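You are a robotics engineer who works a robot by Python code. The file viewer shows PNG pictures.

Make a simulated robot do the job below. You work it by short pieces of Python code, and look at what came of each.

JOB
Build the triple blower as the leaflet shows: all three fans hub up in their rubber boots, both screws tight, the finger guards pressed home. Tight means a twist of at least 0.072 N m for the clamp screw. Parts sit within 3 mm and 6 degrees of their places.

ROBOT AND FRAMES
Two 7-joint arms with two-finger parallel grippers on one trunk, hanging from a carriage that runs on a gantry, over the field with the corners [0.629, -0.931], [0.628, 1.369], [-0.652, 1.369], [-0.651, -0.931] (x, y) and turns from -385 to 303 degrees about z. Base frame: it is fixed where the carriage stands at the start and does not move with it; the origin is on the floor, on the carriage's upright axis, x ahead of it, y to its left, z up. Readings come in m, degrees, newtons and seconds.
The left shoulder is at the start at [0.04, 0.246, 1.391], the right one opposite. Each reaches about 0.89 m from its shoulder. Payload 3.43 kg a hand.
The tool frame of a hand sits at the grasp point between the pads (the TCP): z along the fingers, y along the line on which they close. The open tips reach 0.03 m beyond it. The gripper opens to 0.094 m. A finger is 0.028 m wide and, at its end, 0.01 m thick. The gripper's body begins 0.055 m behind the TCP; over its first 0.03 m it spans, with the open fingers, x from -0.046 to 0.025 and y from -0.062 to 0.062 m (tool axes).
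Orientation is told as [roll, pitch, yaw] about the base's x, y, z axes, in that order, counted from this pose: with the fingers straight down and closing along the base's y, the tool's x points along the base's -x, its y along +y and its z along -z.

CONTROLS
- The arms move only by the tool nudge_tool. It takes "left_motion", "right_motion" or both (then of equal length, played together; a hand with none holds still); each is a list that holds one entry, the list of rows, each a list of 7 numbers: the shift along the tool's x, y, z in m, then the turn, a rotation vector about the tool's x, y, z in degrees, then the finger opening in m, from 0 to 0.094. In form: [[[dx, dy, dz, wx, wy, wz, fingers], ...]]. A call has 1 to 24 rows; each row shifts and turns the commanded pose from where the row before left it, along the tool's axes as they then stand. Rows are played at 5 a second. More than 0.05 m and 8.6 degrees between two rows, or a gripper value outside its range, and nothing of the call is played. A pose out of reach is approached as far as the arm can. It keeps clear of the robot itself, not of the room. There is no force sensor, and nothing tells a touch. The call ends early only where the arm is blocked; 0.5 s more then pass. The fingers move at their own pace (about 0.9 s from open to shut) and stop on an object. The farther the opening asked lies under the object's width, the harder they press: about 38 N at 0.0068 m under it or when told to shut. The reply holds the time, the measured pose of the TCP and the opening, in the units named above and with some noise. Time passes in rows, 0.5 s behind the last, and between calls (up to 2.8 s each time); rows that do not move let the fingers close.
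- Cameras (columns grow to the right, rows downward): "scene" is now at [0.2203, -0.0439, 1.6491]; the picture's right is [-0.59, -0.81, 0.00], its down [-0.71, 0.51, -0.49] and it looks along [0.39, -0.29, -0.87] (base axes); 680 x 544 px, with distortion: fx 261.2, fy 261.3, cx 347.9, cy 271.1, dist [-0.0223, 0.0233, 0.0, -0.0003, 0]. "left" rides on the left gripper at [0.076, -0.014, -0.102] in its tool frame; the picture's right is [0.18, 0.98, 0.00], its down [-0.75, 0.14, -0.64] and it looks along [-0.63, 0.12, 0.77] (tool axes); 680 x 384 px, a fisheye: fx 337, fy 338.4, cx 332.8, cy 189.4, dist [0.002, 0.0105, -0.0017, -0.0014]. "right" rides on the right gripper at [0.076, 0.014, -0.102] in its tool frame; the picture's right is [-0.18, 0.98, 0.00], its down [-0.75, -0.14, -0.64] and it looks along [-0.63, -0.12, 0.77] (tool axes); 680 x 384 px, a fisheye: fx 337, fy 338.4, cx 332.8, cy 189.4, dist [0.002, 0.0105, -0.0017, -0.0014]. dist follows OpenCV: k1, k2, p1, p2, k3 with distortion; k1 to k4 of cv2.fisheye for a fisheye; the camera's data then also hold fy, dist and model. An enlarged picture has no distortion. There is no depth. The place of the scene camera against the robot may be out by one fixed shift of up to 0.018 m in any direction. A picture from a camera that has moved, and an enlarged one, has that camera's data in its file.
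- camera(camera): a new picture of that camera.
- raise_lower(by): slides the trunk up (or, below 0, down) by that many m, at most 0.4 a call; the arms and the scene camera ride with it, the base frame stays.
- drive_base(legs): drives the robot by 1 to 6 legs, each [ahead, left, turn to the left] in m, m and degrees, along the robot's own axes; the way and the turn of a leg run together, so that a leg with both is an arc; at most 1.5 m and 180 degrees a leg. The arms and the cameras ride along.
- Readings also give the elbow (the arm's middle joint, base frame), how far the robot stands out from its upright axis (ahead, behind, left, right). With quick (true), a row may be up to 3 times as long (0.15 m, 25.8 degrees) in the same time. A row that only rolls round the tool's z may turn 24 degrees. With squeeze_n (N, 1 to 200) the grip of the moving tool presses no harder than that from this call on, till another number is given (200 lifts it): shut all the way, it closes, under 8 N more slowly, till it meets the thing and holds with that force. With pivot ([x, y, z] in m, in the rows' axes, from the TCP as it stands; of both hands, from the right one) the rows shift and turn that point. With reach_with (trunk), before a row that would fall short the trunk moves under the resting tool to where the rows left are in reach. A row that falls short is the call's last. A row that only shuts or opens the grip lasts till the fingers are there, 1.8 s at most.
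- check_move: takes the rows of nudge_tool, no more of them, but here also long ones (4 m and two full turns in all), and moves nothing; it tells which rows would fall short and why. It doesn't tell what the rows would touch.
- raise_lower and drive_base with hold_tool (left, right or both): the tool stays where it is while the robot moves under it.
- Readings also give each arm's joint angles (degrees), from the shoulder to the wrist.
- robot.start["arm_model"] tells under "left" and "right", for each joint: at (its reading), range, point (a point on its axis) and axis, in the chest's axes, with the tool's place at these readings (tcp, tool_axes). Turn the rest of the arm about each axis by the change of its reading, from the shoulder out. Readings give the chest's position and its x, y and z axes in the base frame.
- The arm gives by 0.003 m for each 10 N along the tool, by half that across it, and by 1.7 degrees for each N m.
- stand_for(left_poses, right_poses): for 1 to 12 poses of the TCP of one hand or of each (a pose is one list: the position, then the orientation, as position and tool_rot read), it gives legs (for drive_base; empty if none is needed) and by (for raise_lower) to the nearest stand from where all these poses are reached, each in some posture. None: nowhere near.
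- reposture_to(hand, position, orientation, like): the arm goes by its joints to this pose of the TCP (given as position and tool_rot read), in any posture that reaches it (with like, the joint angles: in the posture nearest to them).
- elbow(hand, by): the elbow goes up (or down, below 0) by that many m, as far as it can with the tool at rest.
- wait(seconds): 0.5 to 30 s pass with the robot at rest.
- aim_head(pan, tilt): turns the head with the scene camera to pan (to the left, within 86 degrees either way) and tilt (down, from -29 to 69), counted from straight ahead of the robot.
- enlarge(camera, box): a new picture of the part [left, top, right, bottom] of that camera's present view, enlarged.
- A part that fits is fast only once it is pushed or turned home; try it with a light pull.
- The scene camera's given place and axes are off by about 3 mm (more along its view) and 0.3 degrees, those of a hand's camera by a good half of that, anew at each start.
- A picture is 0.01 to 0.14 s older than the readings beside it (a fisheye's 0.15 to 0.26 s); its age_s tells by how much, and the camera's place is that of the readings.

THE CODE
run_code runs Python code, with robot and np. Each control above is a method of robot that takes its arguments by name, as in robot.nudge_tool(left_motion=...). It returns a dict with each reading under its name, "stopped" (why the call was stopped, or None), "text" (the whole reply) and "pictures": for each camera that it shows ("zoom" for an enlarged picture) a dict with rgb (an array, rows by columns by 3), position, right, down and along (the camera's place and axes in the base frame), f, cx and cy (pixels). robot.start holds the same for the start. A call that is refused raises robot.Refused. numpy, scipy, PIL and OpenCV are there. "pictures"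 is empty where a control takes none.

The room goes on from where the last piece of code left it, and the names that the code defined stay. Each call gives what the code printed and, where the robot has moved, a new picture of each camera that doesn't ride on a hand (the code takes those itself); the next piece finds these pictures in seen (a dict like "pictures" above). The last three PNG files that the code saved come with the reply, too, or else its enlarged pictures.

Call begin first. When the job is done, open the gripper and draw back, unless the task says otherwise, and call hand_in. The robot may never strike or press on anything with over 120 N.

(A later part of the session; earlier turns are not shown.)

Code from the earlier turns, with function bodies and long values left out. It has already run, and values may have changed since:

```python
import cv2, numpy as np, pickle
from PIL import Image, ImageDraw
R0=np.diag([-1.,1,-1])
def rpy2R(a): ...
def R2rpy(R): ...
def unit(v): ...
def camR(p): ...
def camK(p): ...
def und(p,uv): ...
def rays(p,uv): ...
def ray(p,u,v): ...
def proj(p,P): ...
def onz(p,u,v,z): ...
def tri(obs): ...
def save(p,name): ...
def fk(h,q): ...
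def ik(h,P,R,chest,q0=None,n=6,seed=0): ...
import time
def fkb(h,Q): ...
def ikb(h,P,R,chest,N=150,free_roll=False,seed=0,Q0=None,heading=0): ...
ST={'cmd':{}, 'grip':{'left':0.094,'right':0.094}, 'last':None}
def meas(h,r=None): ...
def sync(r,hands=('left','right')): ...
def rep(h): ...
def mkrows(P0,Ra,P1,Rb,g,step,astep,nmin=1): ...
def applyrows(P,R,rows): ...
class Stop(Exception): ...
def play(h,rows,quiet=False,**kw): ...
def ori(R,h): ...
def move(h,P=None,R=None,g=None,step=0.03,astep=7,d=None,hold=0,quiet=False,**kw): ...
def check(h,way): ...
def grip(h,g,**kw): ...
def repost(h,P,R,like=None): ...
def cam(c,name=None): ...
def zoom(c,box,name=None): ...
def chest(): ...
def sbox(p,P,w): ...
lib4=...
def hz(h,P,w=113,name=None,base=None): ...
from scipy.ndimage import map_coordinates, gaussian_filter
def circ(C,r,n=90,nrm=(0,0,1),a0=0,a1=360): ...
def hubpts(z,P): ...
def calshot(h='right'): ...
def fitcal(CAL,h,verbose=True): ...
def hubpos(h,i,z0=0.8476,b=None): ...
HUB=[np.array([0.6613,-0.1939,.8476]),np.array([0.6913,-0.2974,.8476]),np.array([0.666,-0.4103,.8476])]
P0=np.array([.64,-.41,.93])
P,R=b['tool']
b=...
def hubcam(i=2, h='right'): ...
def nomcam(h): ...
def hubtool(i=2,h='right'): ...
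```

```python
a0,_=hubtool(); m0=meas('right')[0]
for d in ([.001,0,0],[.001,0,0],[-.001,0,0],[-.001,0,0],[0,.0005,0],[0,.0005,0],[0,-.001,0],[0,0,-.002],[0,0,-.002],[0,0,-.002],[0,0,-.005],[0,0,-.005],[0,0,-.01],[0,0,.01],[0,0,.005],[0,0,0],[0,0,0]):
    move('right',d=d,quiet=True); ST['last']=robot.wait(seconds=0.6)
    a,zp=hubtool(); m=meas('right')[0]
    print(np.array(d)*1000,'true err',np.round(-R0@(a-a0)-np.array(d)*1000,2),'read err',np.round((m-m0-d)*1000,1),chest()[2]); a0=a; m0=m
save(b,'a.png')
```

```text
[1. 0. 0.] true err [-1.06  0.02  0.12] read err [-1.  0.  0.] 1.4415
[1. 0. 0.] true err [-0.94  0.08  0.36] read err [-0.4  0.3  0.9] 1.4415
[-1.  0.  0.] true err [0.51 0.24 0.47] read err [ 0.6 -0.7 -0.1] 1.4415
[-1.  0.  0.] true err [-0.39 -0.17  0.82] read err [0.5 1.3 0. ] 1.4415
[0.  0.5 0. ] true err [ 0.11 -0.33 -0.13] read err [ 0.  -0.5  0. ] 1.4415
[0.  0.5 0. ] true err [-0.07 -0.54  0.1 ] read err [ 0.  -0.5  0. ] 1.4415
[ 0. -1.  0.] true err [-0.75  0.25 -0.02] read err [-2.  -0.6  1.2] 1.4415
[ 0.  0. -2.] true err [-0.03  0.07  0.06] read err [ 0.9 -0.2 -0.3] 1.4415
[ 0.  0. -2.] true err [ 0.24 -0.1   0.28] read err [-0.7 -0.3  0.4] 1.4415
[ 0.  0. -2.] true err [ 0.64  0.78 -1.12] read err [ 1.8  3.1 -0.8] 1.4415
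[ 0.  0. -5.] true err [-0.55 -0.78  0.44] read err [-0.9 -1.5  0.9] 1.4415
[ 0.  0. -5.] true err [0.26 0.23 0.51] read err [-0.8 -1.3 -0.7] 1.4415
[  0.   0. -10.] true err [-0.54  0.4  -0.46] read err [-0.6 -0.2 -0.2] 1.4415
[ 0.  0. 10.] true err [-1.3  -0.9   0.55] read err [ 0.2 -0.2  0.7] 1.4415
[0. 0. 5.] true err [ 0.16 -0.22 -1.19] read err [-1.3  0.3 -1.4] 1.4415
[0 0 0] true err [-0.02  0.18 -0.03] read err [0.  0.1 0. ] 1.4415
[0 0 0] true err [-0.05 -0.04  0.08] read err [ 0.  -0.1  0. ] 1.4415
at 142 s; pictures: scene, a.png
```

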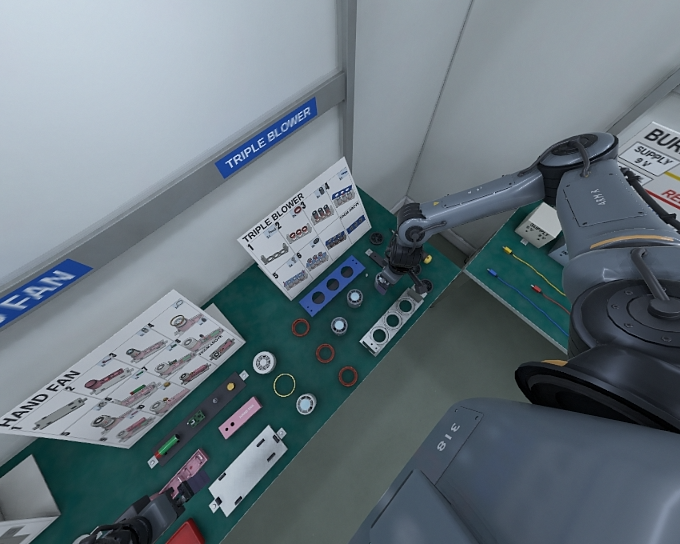

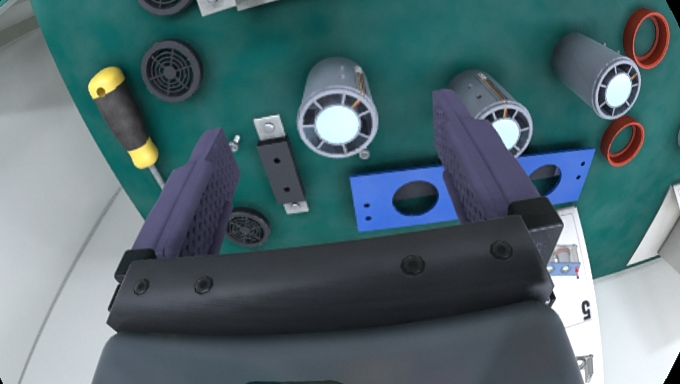

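```python
t0=time.time()
a0,_=hubtool(); m0=meas('right')[0]; tot=np.zeros(3)
for d in [[.0005,0,0]]*8+[[-.0005,0,0]]*8+[[0,.0005,0]]*6+[[0,0,-.001]]*8:
    move('right',d=d,quiet=True); ST['last']=robot.wait(seconds=0.5); tot+=np.array(d)*1000
    a,zp=hubtool(); m=meas('right')[0]
    print(tot,'true',np.round(-R0@(a-a0),2),'read',np.round((m-m0)*1000,1),ST['last']['right_joint angles'])
save(b,'a.png'); print(time.time()-t0)
```

```text
[0.5 0.  0. ] true [ 1.55  0.01 -0.13] read [1.8 0.  0.6] [50.9, 65.6, -94.0, 109.8, -55.8, -27.3, 125.7]
[1. 0. 0.] true [ 1.47 -0.01 -0.08] read [ 1.8 -0.1  0.5] [50.9, 65.6, -94.0, 109.8, -55.8, -27.3, 125.7]
[1.5 0.  0. ] true [ 2.26  0.62 -0.15] read [2.1 0.6 0.5] [51.0, 65.4, -93.9, 109.7, -55.9, -27.3, 125.8]
[2. 0. 0.] true [ 3.05 -0.02 -0.21] read [ 3.5 -0.6  0.6] [51.0, 65.4, -93.9, 109.6, -55.9, -27.2, 125.7]
[2.5 0.  0. ] true [ 3.14 -0.11  0.66] read [4.  1.1 0.8] [51.1, 65.5, -93.8, 109.7, -56.1, -27.2, 125.8]
[3. 0. 0.] true [ 2.96  0.01 -0.03] read [ 3.3 -1.1  1. ] [51.0, 65.4, -93.8, 109.5, -55.9, -27.2, 125.7]
[3.5 0.  0. ] true [ 3.66  0.63 -0.01] read [4.3 1.8 0.7] [51.0, 65.3, -93.8, 109.5, -56.0, -27.2, 125.8]
[4. 0. 0.] true [5.18 0.69 0.9 ] read [5.9 0.1 0.5] [51.2, 65.2, -93.7, 109.4, -56.3, -27.0, 125.9]
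[3.5 0.  0. ] true [5.12 0.71 0.94] read [5.9 0.2 0.5] [51.2, 65.2, -93.7, 109.4, -56.3, -27.0, 125.9]
[3. 0. 0.] true [4.48 1.34 0.85] read [5.3 1.3 1.7] [51.1, 65.2, -93.7, 109.5, -56.3, -27.2, 126.0]
[2.5 0.  0. ] true [3.39 0.44 0.94] read [4.5 1.3 0.7] [51.0, 65.4, -93.7, 109.6, -56.1, -27.2, 125.8]
[2. 0. 0.] true [ 2.87  0.97 -0.44] read [ 3.7  1.4 -0.2] [50.9, 65.3, -93.8, 109.6, -56.0, -27.3, 125.8]
[1.5 0.  0. ] true [2.   1.21 0.4 ] read [2.7 1.8 0. ] [50.9, 65.4, -93.7, 109.8, -56.1, -27.4, 125.9]
[1. 0. 0.] true [2.06 1.3  0.45] read [2.7 1.8 0. ] [50.9, 65.4, -93.7, 109.8, -56.1, -27.4, 125.9]
[0.5 0.  0. ] true [1.3  0.58 0.41] read [2.8 1.1 0.7] [50.8, 65.6, -93.7, 109.9, -56.0, -27.4, 125.8]
[0. 0. 0.] true [1.37 0.57 0.41] read [2.8 1.1 0.7] [50.8, 65.6, -93.7, 109.9, -56.0, -27.4, 125.8]
[0.  0.5 0. ] true [1.25 0.19 0.38] read [2.7 0.8 0.7] [50.8, 65.6, -93.7, 109.9, -55.9, -27.4, 125.8]
[0. 1. 0.] true [ 1.29  1.15 -0.07] read [0.4 1.7 0.7] [50.7, 65.5, -93.7, 109.9, -55.9, -27.4, 125.8]
[0.  1.5 0. ] true [ 1.29  1.   -0.06] read [0.4 1.6 0.7] [50.7, 65.5, -93.7, 109.9, -55.9, -27.4, 125.8]
[0. 2. 0.] true [0.67 1.63 0.85] read [1.  2.5 2.1] [50.8, 65.6, -93.7, 110.1, -56.1, -27.5, 126.1]
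[0.  2.5 0. ] true [0.66 1.66 0.74] read [1.  2.6 2.1] [50.8, 65.6, -93.7, 110.1, -56.1, -27.5, 126.1]
[0. 3. 0.] true [1.42 2.31 0.77] read [2.9 2.4 0.9] [50.8, 65.4, -93.6, 110.0, -56.2, -27.5, 126.2]
[ 0.  3. -1.] true [ 0.79  3.06 -0.82] read [ 0.9  3.8 -0.4] [50.6, 65.2, -93.7, 109.9, -56.0, -27.7, 126.1]
[ 0.  3. -2.] true [ 0.72  3.11 -1.66] read [-0.5  2.9 -0.5] [50.5, 65.2, -93.7, 109.7, -55.8, -27.7, 126.0]
[ 0.  3. -3.] true [ 0.9   3.04 -3.45] read [ 1.7  4.6 -2.4] [50.4, 65.0, -93.8, 109.5, -55.6, -27.7, 125.8]
[ 0.  3. -4.] true [ 0.98  3.   -3.45] read [ 1.8  4.6 -2.3] [50.4, 65.0, -93.8, 109.5, -55.6, -27.7, 125.8]
[ 0.  3. -5.] true [ 1.    3.03 -4.55] read [ 1.8  3.6 -3.9] [50.3, 64.9, -93.8, 109.3, -55.4, -27.7, 125.7]
[ 0.  3. -6.] true [ 0.97  3.07 -5.6 ] read [ 0.9  3.6 -5. ] [50.2, 64.9, -93.8, 109.2, -55.3, -27.7, 125.6]
[ 0.  3. -7.] true [ 0.83  3.07 -6.45] read [ 1.9  3.7 -7. ] [50.1, 64.8, -93.9, 109.0, -55.1, -27.7, 125.4]
[ 0.  3. -8.] true [ 0.85  3.1  -7.56] read [ 1.1  3.8 -8.2] [50.0, 64.7, -93.9, 108.8, -55.0, -27.8, 125.3]
196.64251589775085
at 170 s; pictures: scene, a.png
```

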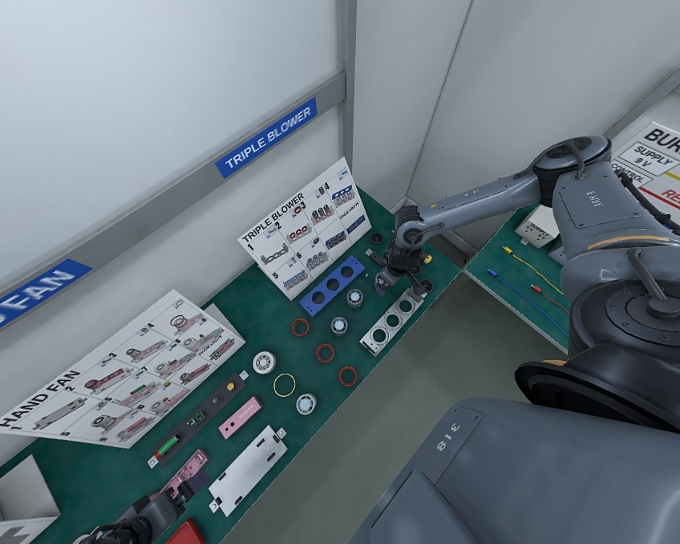

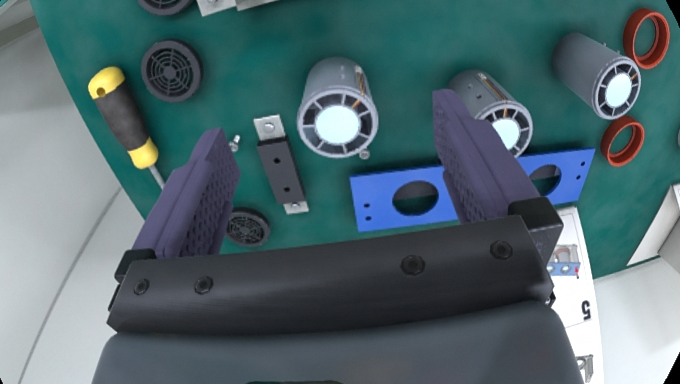

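```python
lib4+=r'''
def settle(t=0.5): ST['last']=robot.wait(seconds=t); return ST['last']
def nomcam(h):
    s=1 if h=='right' else -1
    al=unit([-0.6308,-0.1176*s,0.7670]); rt=unit([-0.1833*s,0.9831,0]); rt=unit(rt-al*(rt@al)); dn=np.cross(al,rt)
    return np.array([0.076,0.014*s,-0.102]), np.stack([rt,dn,al],1)
def save180(p,name): Image.fromarray(np.ascontiguousarray((p['rgb'] if isinstance(p,dict) else p)[::-1,::-1])).save(name)
'''
open('/workdir/lib4.py','w').write(lib4); exec(lib4)
move('right',[.66,-.38,.97],0)
move('right',[.70,-.36,.985],[0,-45,0]); settle()
b=cam('right'); save180(b,'a.png')
```

```text
right t171.2 pos [ 0.6568 -0.3821  0.9709] rpy [-0.1, 0.0, 0.2] w 0.094 dev mm [-3.2 -2.1  0.9] deg [-0.1 -0.   0.2] q [ 58  64 -92 116 -67 -26 136] 
right t173.1 pos [ 0.6965 -0.3624  0.9857] rpy [0.0, -45.0, 0.4] w 0.094 dev mm [-3.5 -2.4  0.7] deg [ 0.  -0.   0.4] q [  40   70 -107  124   34  -50   68]
at 174 s; pictures: scene, a.png
```

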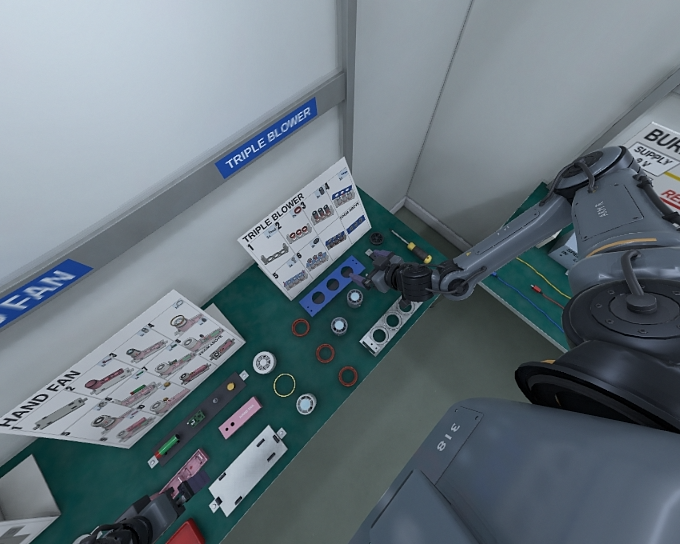

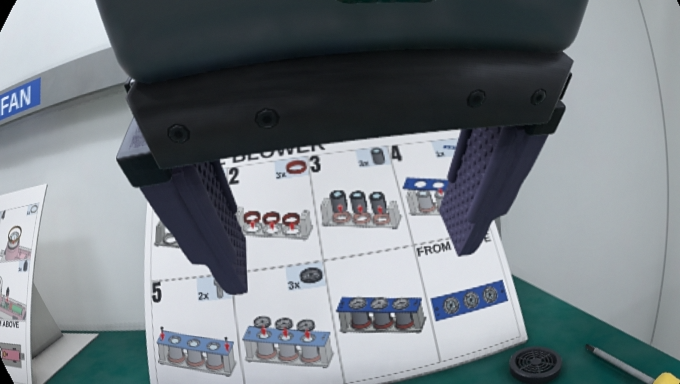

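```python
def z180(h,u,v,w,name):
    u,v=679-u,383-v; u=np.clip(u,w/2,680-w/2); v=np.clip(v,w/2,384-w/2)
    z=zoom(h,[u-w/2,v-w/2,u+w/2,v+w/2]); save180(z,name); return z
z180('right',360,195,100,'a.png'); z180('right',470,300,90,'b.png'); z180('right',290,320,120,'c.png');
```

```text
at 174 s; pictures: a.png, b.png, c.png
```

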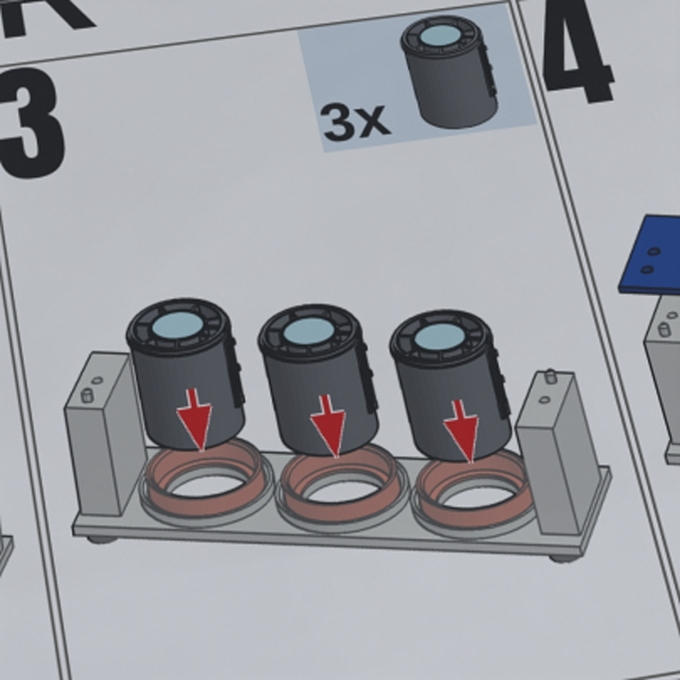

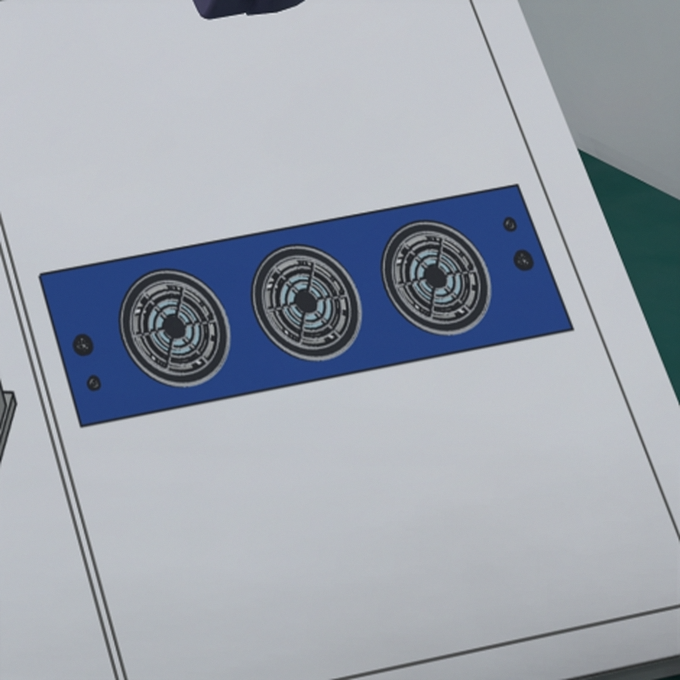

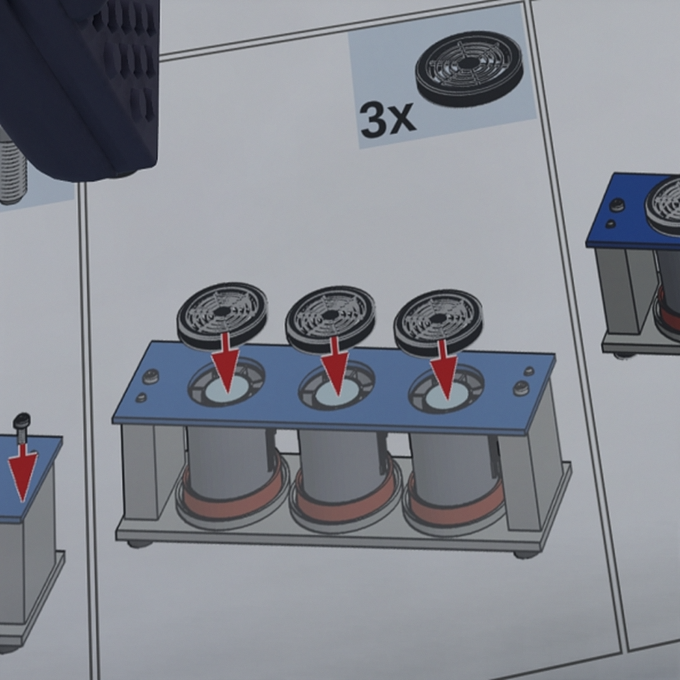

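```python
V={}
def view(name,P,R,targets,h='right'):
    if P is not None: move(h,P,R,quiet=True)
    settle(); b=cam(h); V[name]={'b':b}
    for k,(X,w) in targets.items():
        u,v=proj(b,X)
        if 0<u<680 and 0<v<384: V[name][k]=hz(h,X,w,base=b)
    return V[name]
def sheet(ims,name,cols=2,scale=1.0):
    ims=[(i['rgb'] if isinstance(i,dict) else i) for i in ims]
    H=max(i.shape[0] for i in ims); W=max(i.shape[1] for i in ims); rows=(len(ims)+cols-1)//cols
    o=np.zeros((rows*H,cols*W,3),np.uint8)
    for k,i in enumerate(ims): o[k//cols*H:k//cols*H+i.shape[0],k%cols*W:k%cols*W+i.shape[1]]=i
    if scale!=1: o=cv2.resize(o,None,fx=scale,fy=scale,interpolation=cv2.INTER_AREA)
    save(o,name)
FT={'s1':([.546,-.272,.79],130),'s2':([.547,-.343,.79],130),'s3':([.549,-.413,.79],130),'pL':([.545,-.222,.85],113),'pR':([.55,-.463,.85],113)}
move('right',[.64,-.36,.98],0)
v=view('f1',[.51,-.343,.92],0,FT); rep('right')
save(v['b'],'a.png'); sheet([v[k] for k in ('s1','s2','pL','pR')],'b.png')
```

```text
right t175.5 pos [ 0.6377 -0.3606  0.9822] rpy [0.0, -0.1, 0.0] w 0.094 dev mm [-2.3 -0.6  2.2] deg [-0.  -0.1  0. ] q [ 57  63 -92 121 -69 -28 142] 
right t177.6 pos [ 0.5087 -0.3452  0.9204] rpy [-0.1, 0.0, 0.1] w 0.094 dev mm [-1.3 -2.2  0.4] deg [-0.1 -0.   0.1] q [  43   66 -102  127  -49  -46  135]
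at 178 s; pictures: scene, a.png, b.png
```

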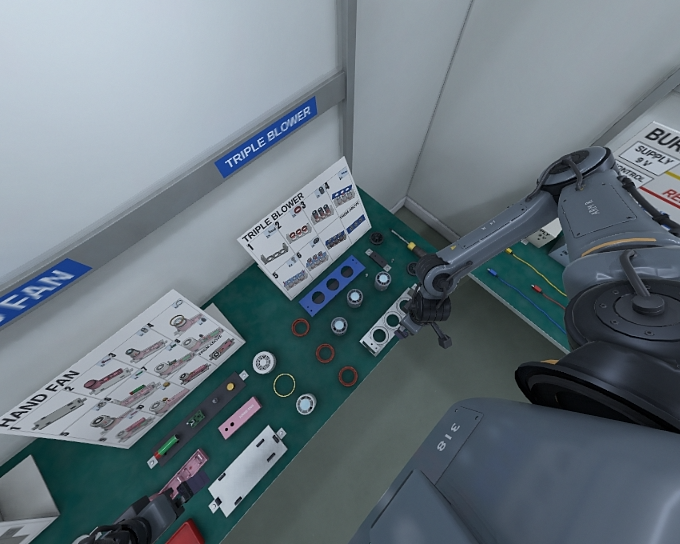

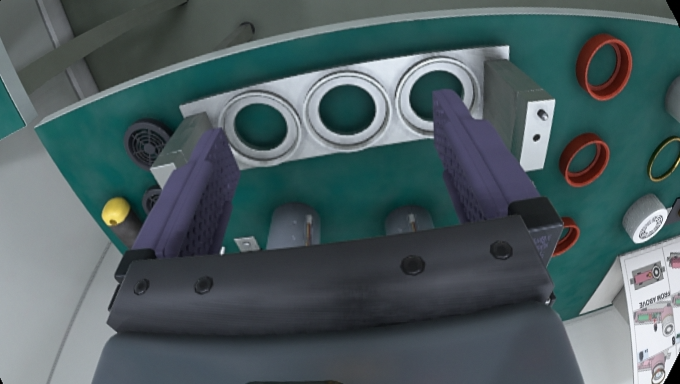

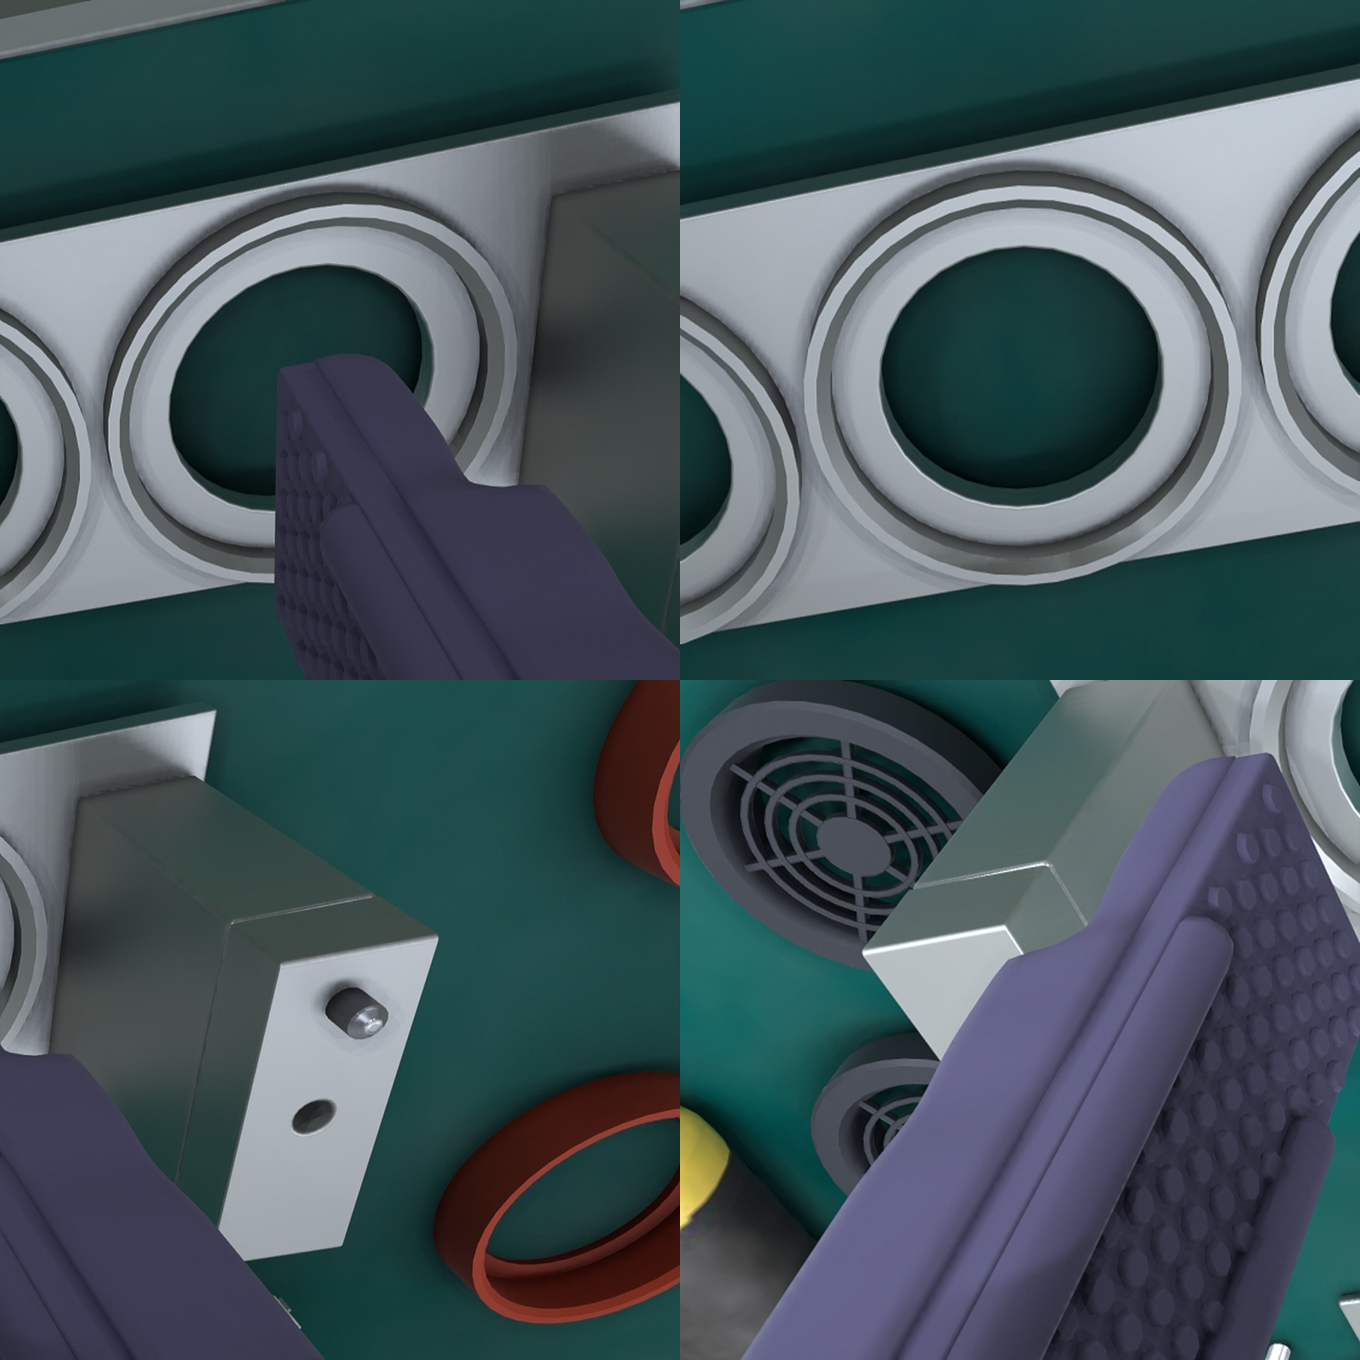

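```python
BT={'b1':([.759,-.103,.788],130),'b2':([.638,-.104,.788],130),'b3':([.533,-.107,.788],130)}
v=view('f2',[.52,-.235,.92],0,{**FT,**BT})
v=view('f3',[.53,-.45,.92],0,FT)
v=view('f4',[.545,-.42,.92],90,FT)
v=view('f5',[.545,-.27,.92],90,{**FT,**BT})
v=view('f6',[.58,-.343,.92],180,FT)
v=view('f7',[.55,-.41,.93],265,FT); rep('right')
sheet([V[k]['b'] for k in ('f2','f3','f4','f5','f6','f7')],'a.png')
sheet([V['f2']['pL'],V['f5']['pL'],V['f3']['pR'],V['f7']['pR']],'b.png')
```

```text
right t194.2 pos [ 0.5477 -0.4108  0.9301] rpy [0.1, -0.2, -94.9] w 0.094 dev mm [-2.3 -0.8  0.1] deg [-0.2 -0.1  0.1] q [  67   72 -124  123  -43  -34 -137]
at 194 s; pictures: scene, a.png, b.png
```

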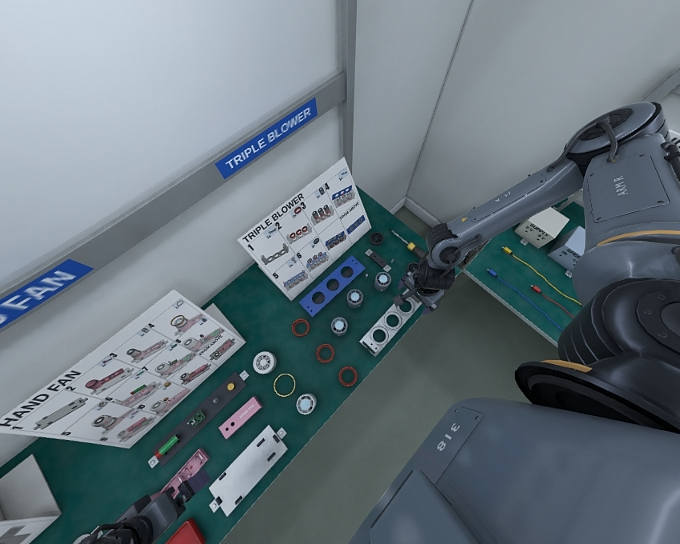

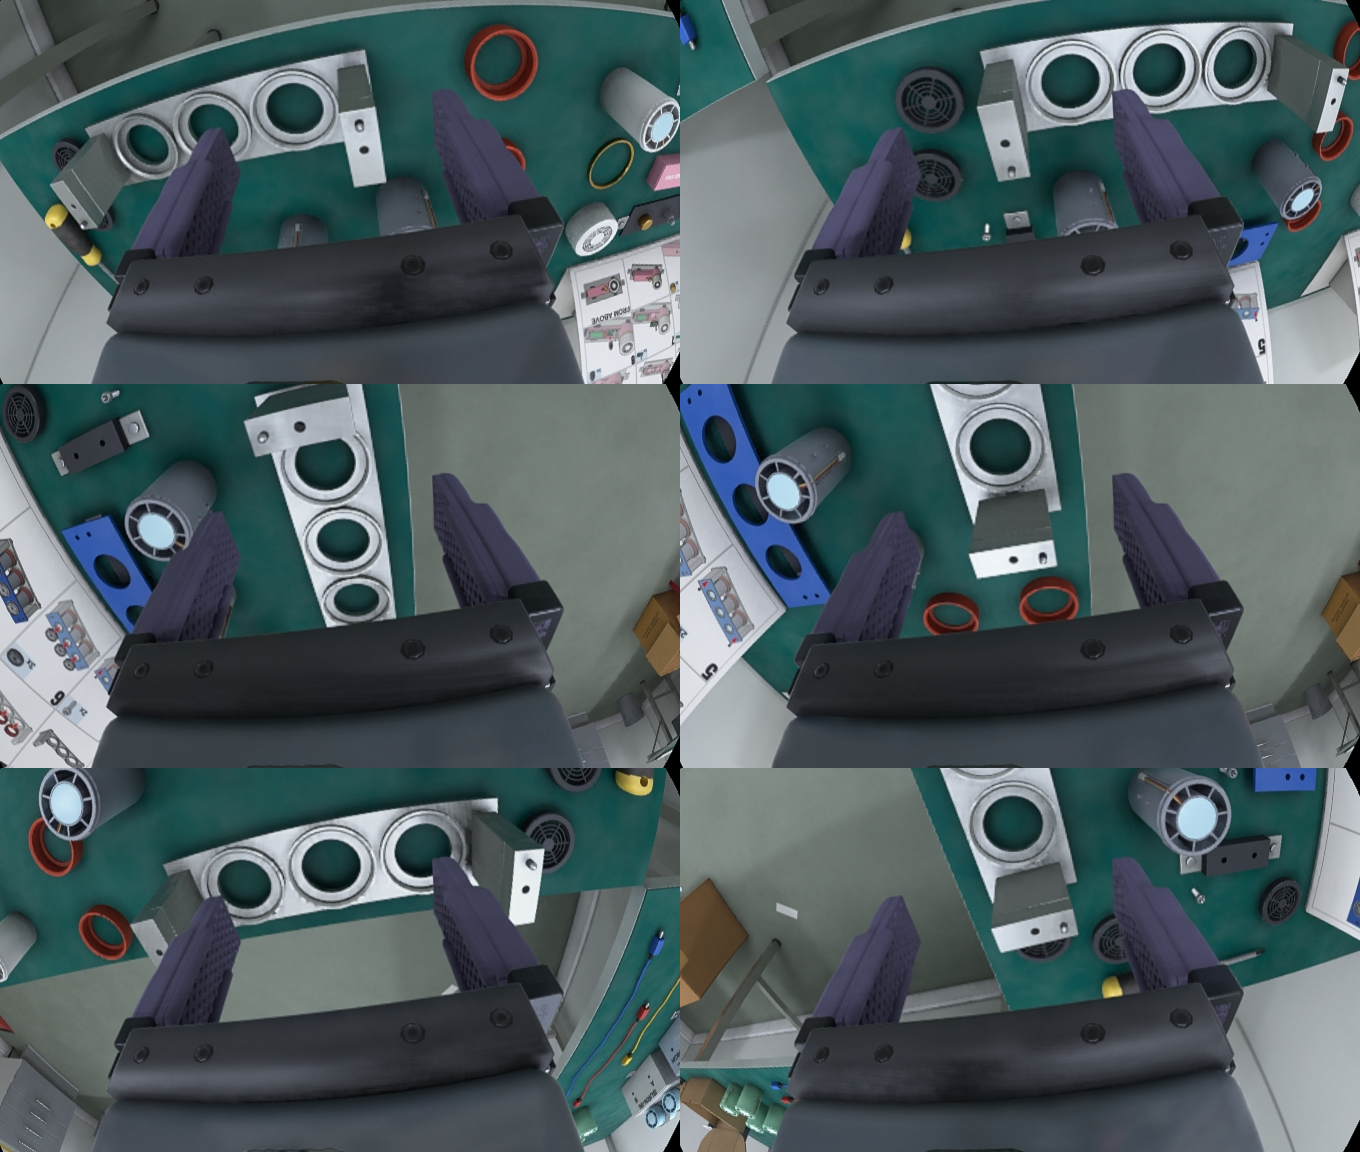

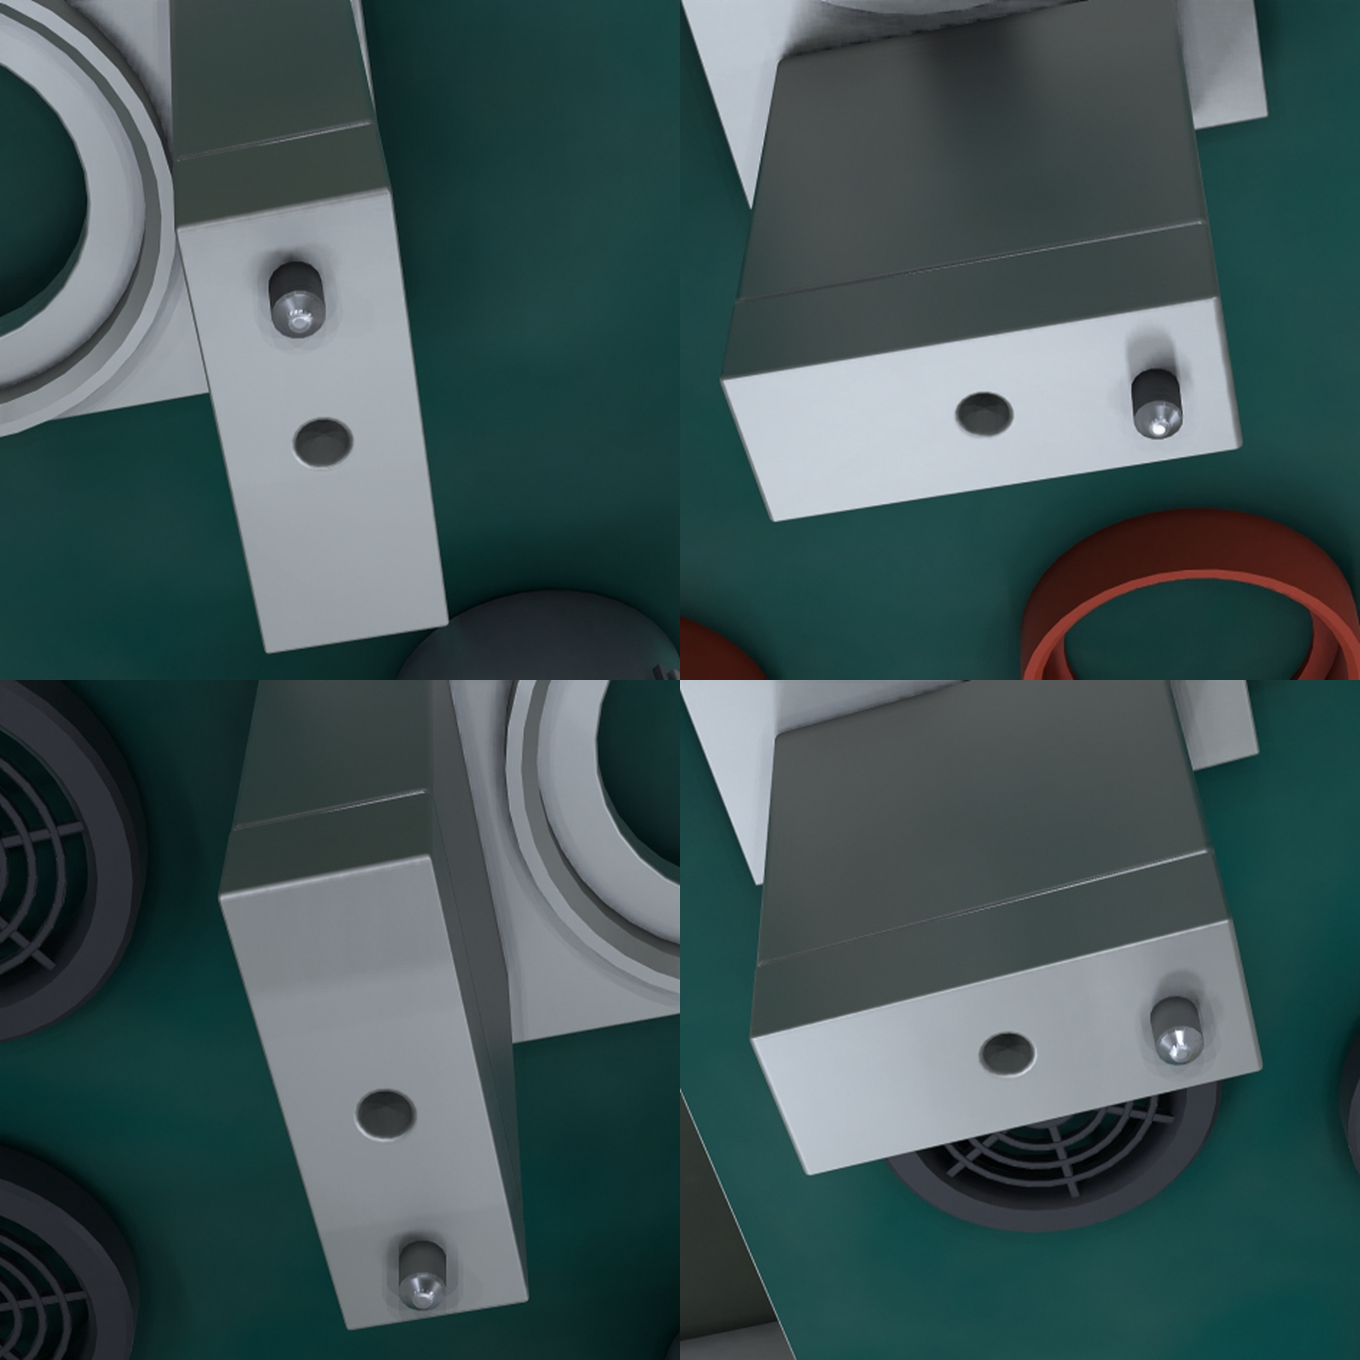

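```python
print('holeL',tri([(V['f2']['pL'],323,442),(V['f5']['pL'],304.5,414),(V['f1']['pL'],314,436)]))
print('holeR',tri([(V['f3']['pR'],386,434),(V['f7']['pR'],327,374)]))
print('pinL',tri([(V['f2']['pL'],300,321),(V['f5']['pL'],478,425),(V['f1']['pL'],372,342)]))
print('pinR',tri([(V['f3']['pR'],424,617),(V['f7']['pR'],500,372)]))
X,e=tri([(V['f1']['s2'],341,376),(V['f4']['b'],342,156),(V['f6']['b'],331,99),(V['f5']['b'],320,63)][:3]); print('seat2',X,e)
for uv in ((200,378),(483,365),(342,246),(340,506),(136,390),(550,380),(340,197),(340,574),(124,390),(562,380)):
    print(uv,onz(V['f1']['s2'],*uv,X[2])-X, onz(V['f1']['s2'],*uv,X[2]+.004)-X)
sheet([V['f2']['b3'],V['f5']['b3'],V['f4']['s2'],V['f6']['s2']],'a.png')
```

```text
holeL (array([ 0.5481, -0.2233,  0.862 ]), array([0.0009, 0.0009, 0.0002]))
holeR (array([ 0.5509, -0.4578,  0.8636]), array([0.0012, 0.0012]))
pinL (array([ 0.5301, -0.2236,  0.8683]), array([0.0008, 0.001 , 0.0004]))
pinR (array([ 0.5686, -0.4574,  0.8705]), array([0.0012, 0.0012]))
seat2 [ 0.5498 -0.3403  0.7913] [0.0022 0.0017 0.0023]
(200, 378) [-0.005  -0.0237  0.    ] [-0.007  -0.0231  0.004 ]
(483, 365) [0.001  0.0202 0.    ] [-0.0011  0.02    0.004 ]
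(342, 246) [-0.022   0.0016  0.    ] [-0.0237  0.0017  0.004 ]
(340, 506) [ 0.0219 -0.0057  0.    ] [ 0.0195 -0.0054  0.004 ]
(136, 390) [-0.0049 -0.034   0.    ] [-0.0068 -0.0333  0.004 ]
(550, 380) [0.0054 0.0303 0.    ] [0.0033 0.03   0.004 ]
(340, 197) [-0.0293  0.0024  0.    ] [-0.0308  0.0025  0.004 ]
(340, 574) [ 0.0352 -0.0078  0.    ] [ 0.0326 -0.0075  0.004 ]
(124, 390) [-0.0052 -0.0359  0.    ] [-0.0072 -0.0351  0.004 ]
(562, 380) [0.0058 0.0322 0.    ] [0.0037 0.0318 0.004 ]
at 194 s; pictures: a.png
```

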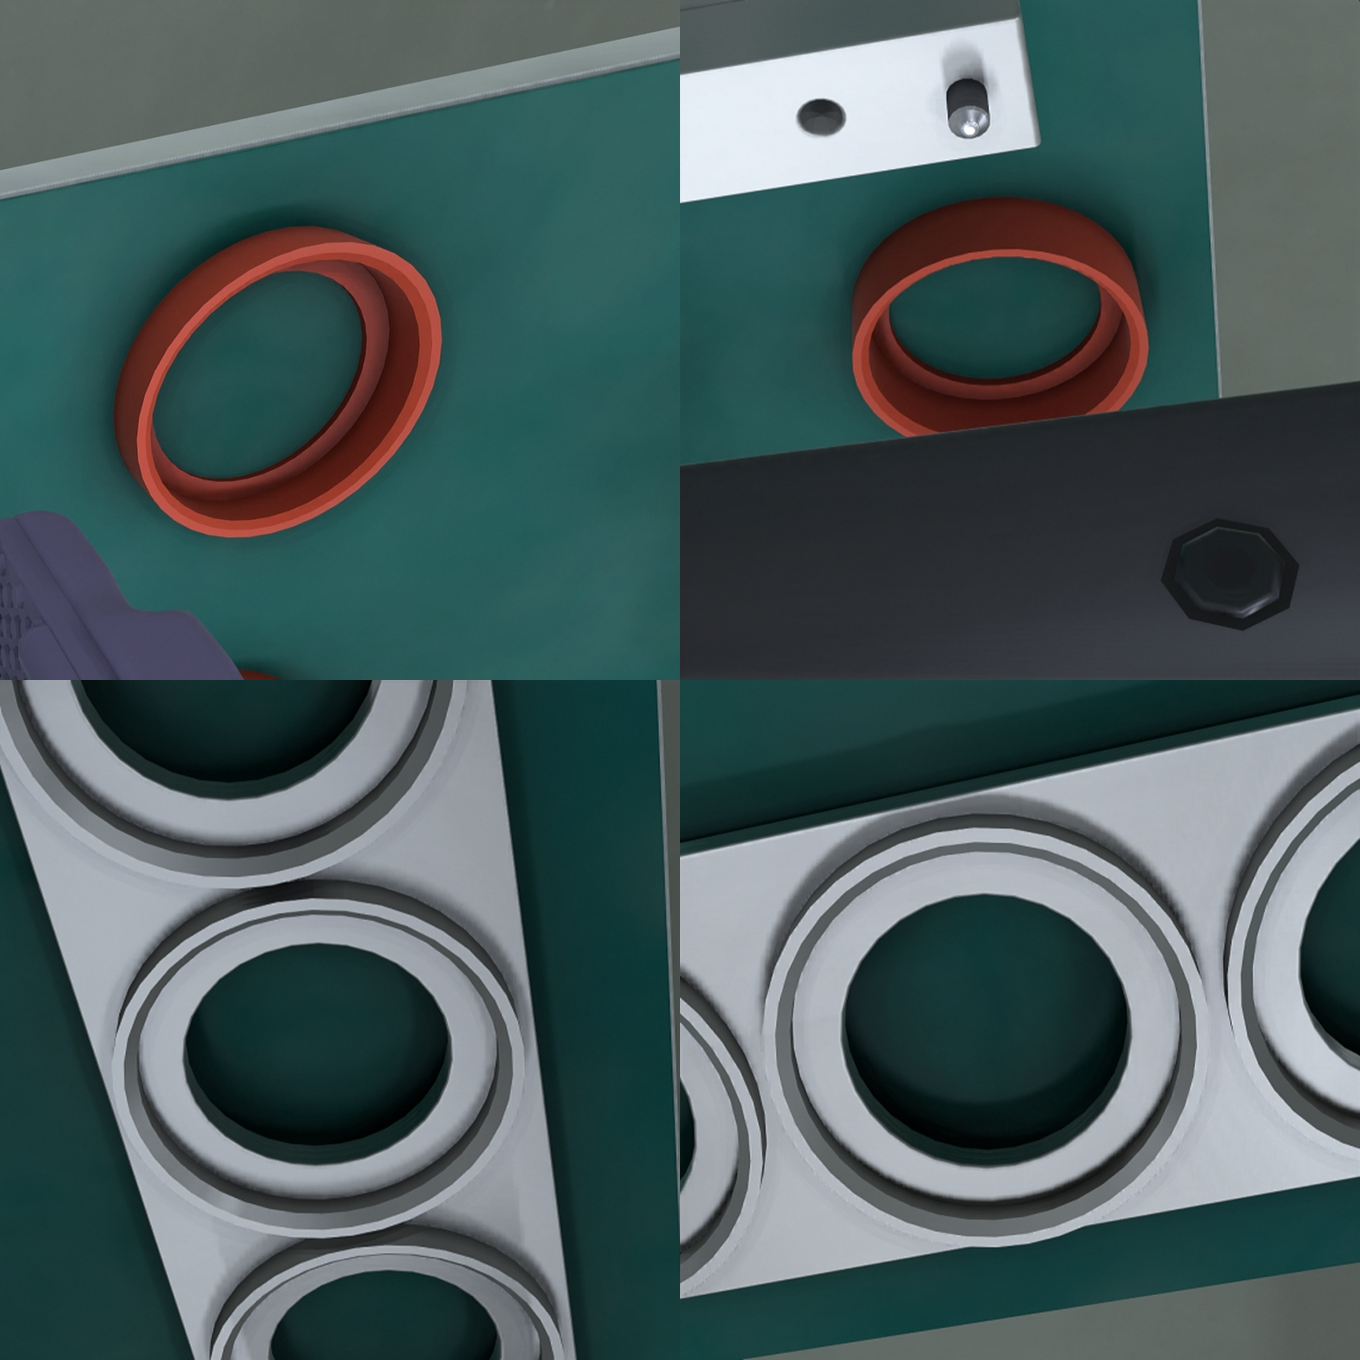

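```python
lib5=r'''
def feat(z,kind='gray',s=1.0):
    key='_f'+kind+str(s)
    if key not in z:
        im=z['rgb'].astype(float)
        g={'gray':lambda:im.mean(2),'r':lambda:im[...,0],'red':lambda:im[...,0]-im[...,1],'blue':lambda:im[...,2]-im[...,1],'b':lambda:im[...,2],'ngreen':lambda:-(im[...,1]-im[...,0]),'log':lambda:60*np.log(im.mean(2)+8)}[kind]()
        z[key]=gaussian_filter(g,s)
    return z[key]
def samp(g,P): return map_coordinates(g,[P[...,1],P[...,0]],order=1,mode='nearest')
def snap(z,C,r,pol,kind='gray',search=20,loc=4,n=90,a0=0,a1=360,ming=2.0,scales=(1,),nrm=(0,0,1),clip=12,occl=None):
    g=feat(z,kind); X=circ(C,r,n,nrm,a0,a1); uv=proj(z,X); u2=proj(z,circ(C,r*1.01,n,nrm,a0,a1))
    u3=proj(z,circ(C,r,n,nrm,a0+.1,a1+.1)); t=u3-uv; N=np.c_[t[:,1],-t[:,0]]; N/=np.linalg.norm(N,axis=1)[:,None]; N*=np.sign((N*(u2-uv)).sum(1))[:,None]
    H,W=g.shape; ok=(uv[:,0]>3)&(uv[:,0]<W-4)&(uv[:,1]>3)&(uv[:,1]<H-4)
    if occl is not None: ok&=~occl(z,uv)
    uv=uv[ok]; N=N[ok]
    if len(uv)<6: return np.zeros((0,2))
    if search:
        c0=uv.mean(0); best=(-1e9,)
        sh=np.stack(np.meshgrid(np.arange(-search,search+.1,1.5),np.arange(-search,search+.1,1.5)),-1).reshape(-1,1,2)
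        for s in scales:
            U=(c0+(uv-c0)*s)[None]+sh; sc=np.clip(pol*(samp(g,U+N*1.5)-samp(g,U-N*1.5))/3,-clip,clip).sum(1); k=sc.argmax()
            if sc[k]>best[0]: best=(sc[k],U[k])
        uv=best[1]
    s=np.arange(-loc-1,loc+1.01,0.25); v=samp(g,uv[:,None]+s[None,:,None]*N[:,None]); gr=pol*(v[:,8:]-v[:,:-8])/2; ss=s[4:-4]
    k=gr.argmax(1); m=gr.max(1); good=(m>ming)&(k>0)&(k<len(ss)-1)
    P=(uv+ss[k][:,None]*N)[good]; return P[(P[:,0]>2)&(P[:,0]<W-3)&(P[:,1]>2)&(P[:,1]<H-3)]
def draw(z,items,name=None):
    im=np.ascontiguousarray(z['rgb']).copy(); cols=[(255,255,0),(0,255,255),(255,0,255),(0,255,0),(255,128,0),(255,255,255)]
    for i,P in enumerate(items):
        P=np.array(P,float); P=P[None] if P.ndim==1 else P
        if len(P)==0: continue
        if P.shape[1]==3: P=proj(z,P)
        for p in P:
            if np.abs(p).max()<5000: cv2.circle(im,(int(round(p[0]*16)),int(round(p[1]*16))),20,cols[i%6],-1,cv2.LINE_AA,4)
    if name: save(im,name)
    return im
def cres(o,d,C,r,nrm=np.array([0,0,1.])):
    X=o+d*(((C-o)@nrm)/(d@nrm))[:,None]; return np.linalg.norm(X-C,axis=1)-r
'''
open('/workdir/lib5.py','w').write(lib5); exec(lib5)
SE=[np.array([.548,-.2705,.791]),np.array([.549,-.3405,.791]),np.array([.550,-.4105,.791])]
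OBS=[]; ims=[]
for vn in ('f1','f2','f3','f4','f5','f6','f7'):
    for i in range(3):
        z=V[vn].get('s%d'%(i+1))
        if z is None: continue
        a=snap(z,SE[i],.022,1,'r',search=30,scales=(.98,1,1.02),ming=12); b_=snap(z,SE[i]+[0,0,.004],.032,1,'r',search=24,scales=(.98,1,1.02),ming=4)
        OBS.append((vn,i,z,a,b_)); ims.append(draw(z,[a,b_])); print(vn,i,len(a),len(b_))
sheet(ims,'a.png',cols=5,scale=0.5)
```

```text
f1 0 70 73
f1 1 90 90
f1 2 90 56
f2 0 90 84
f2 1 69 54
f2 2 90 62
f3 0 90 73
f3 1 90 76
f3 2 90 73
f4 0 90 64
f4 1 90 90
f4 2 71 63
f5 0 90 63
f6 0 88 68
f6 1 90 90
f6 2 77 78
f7 2 90 63
at 194 s; pictures: a.png
```

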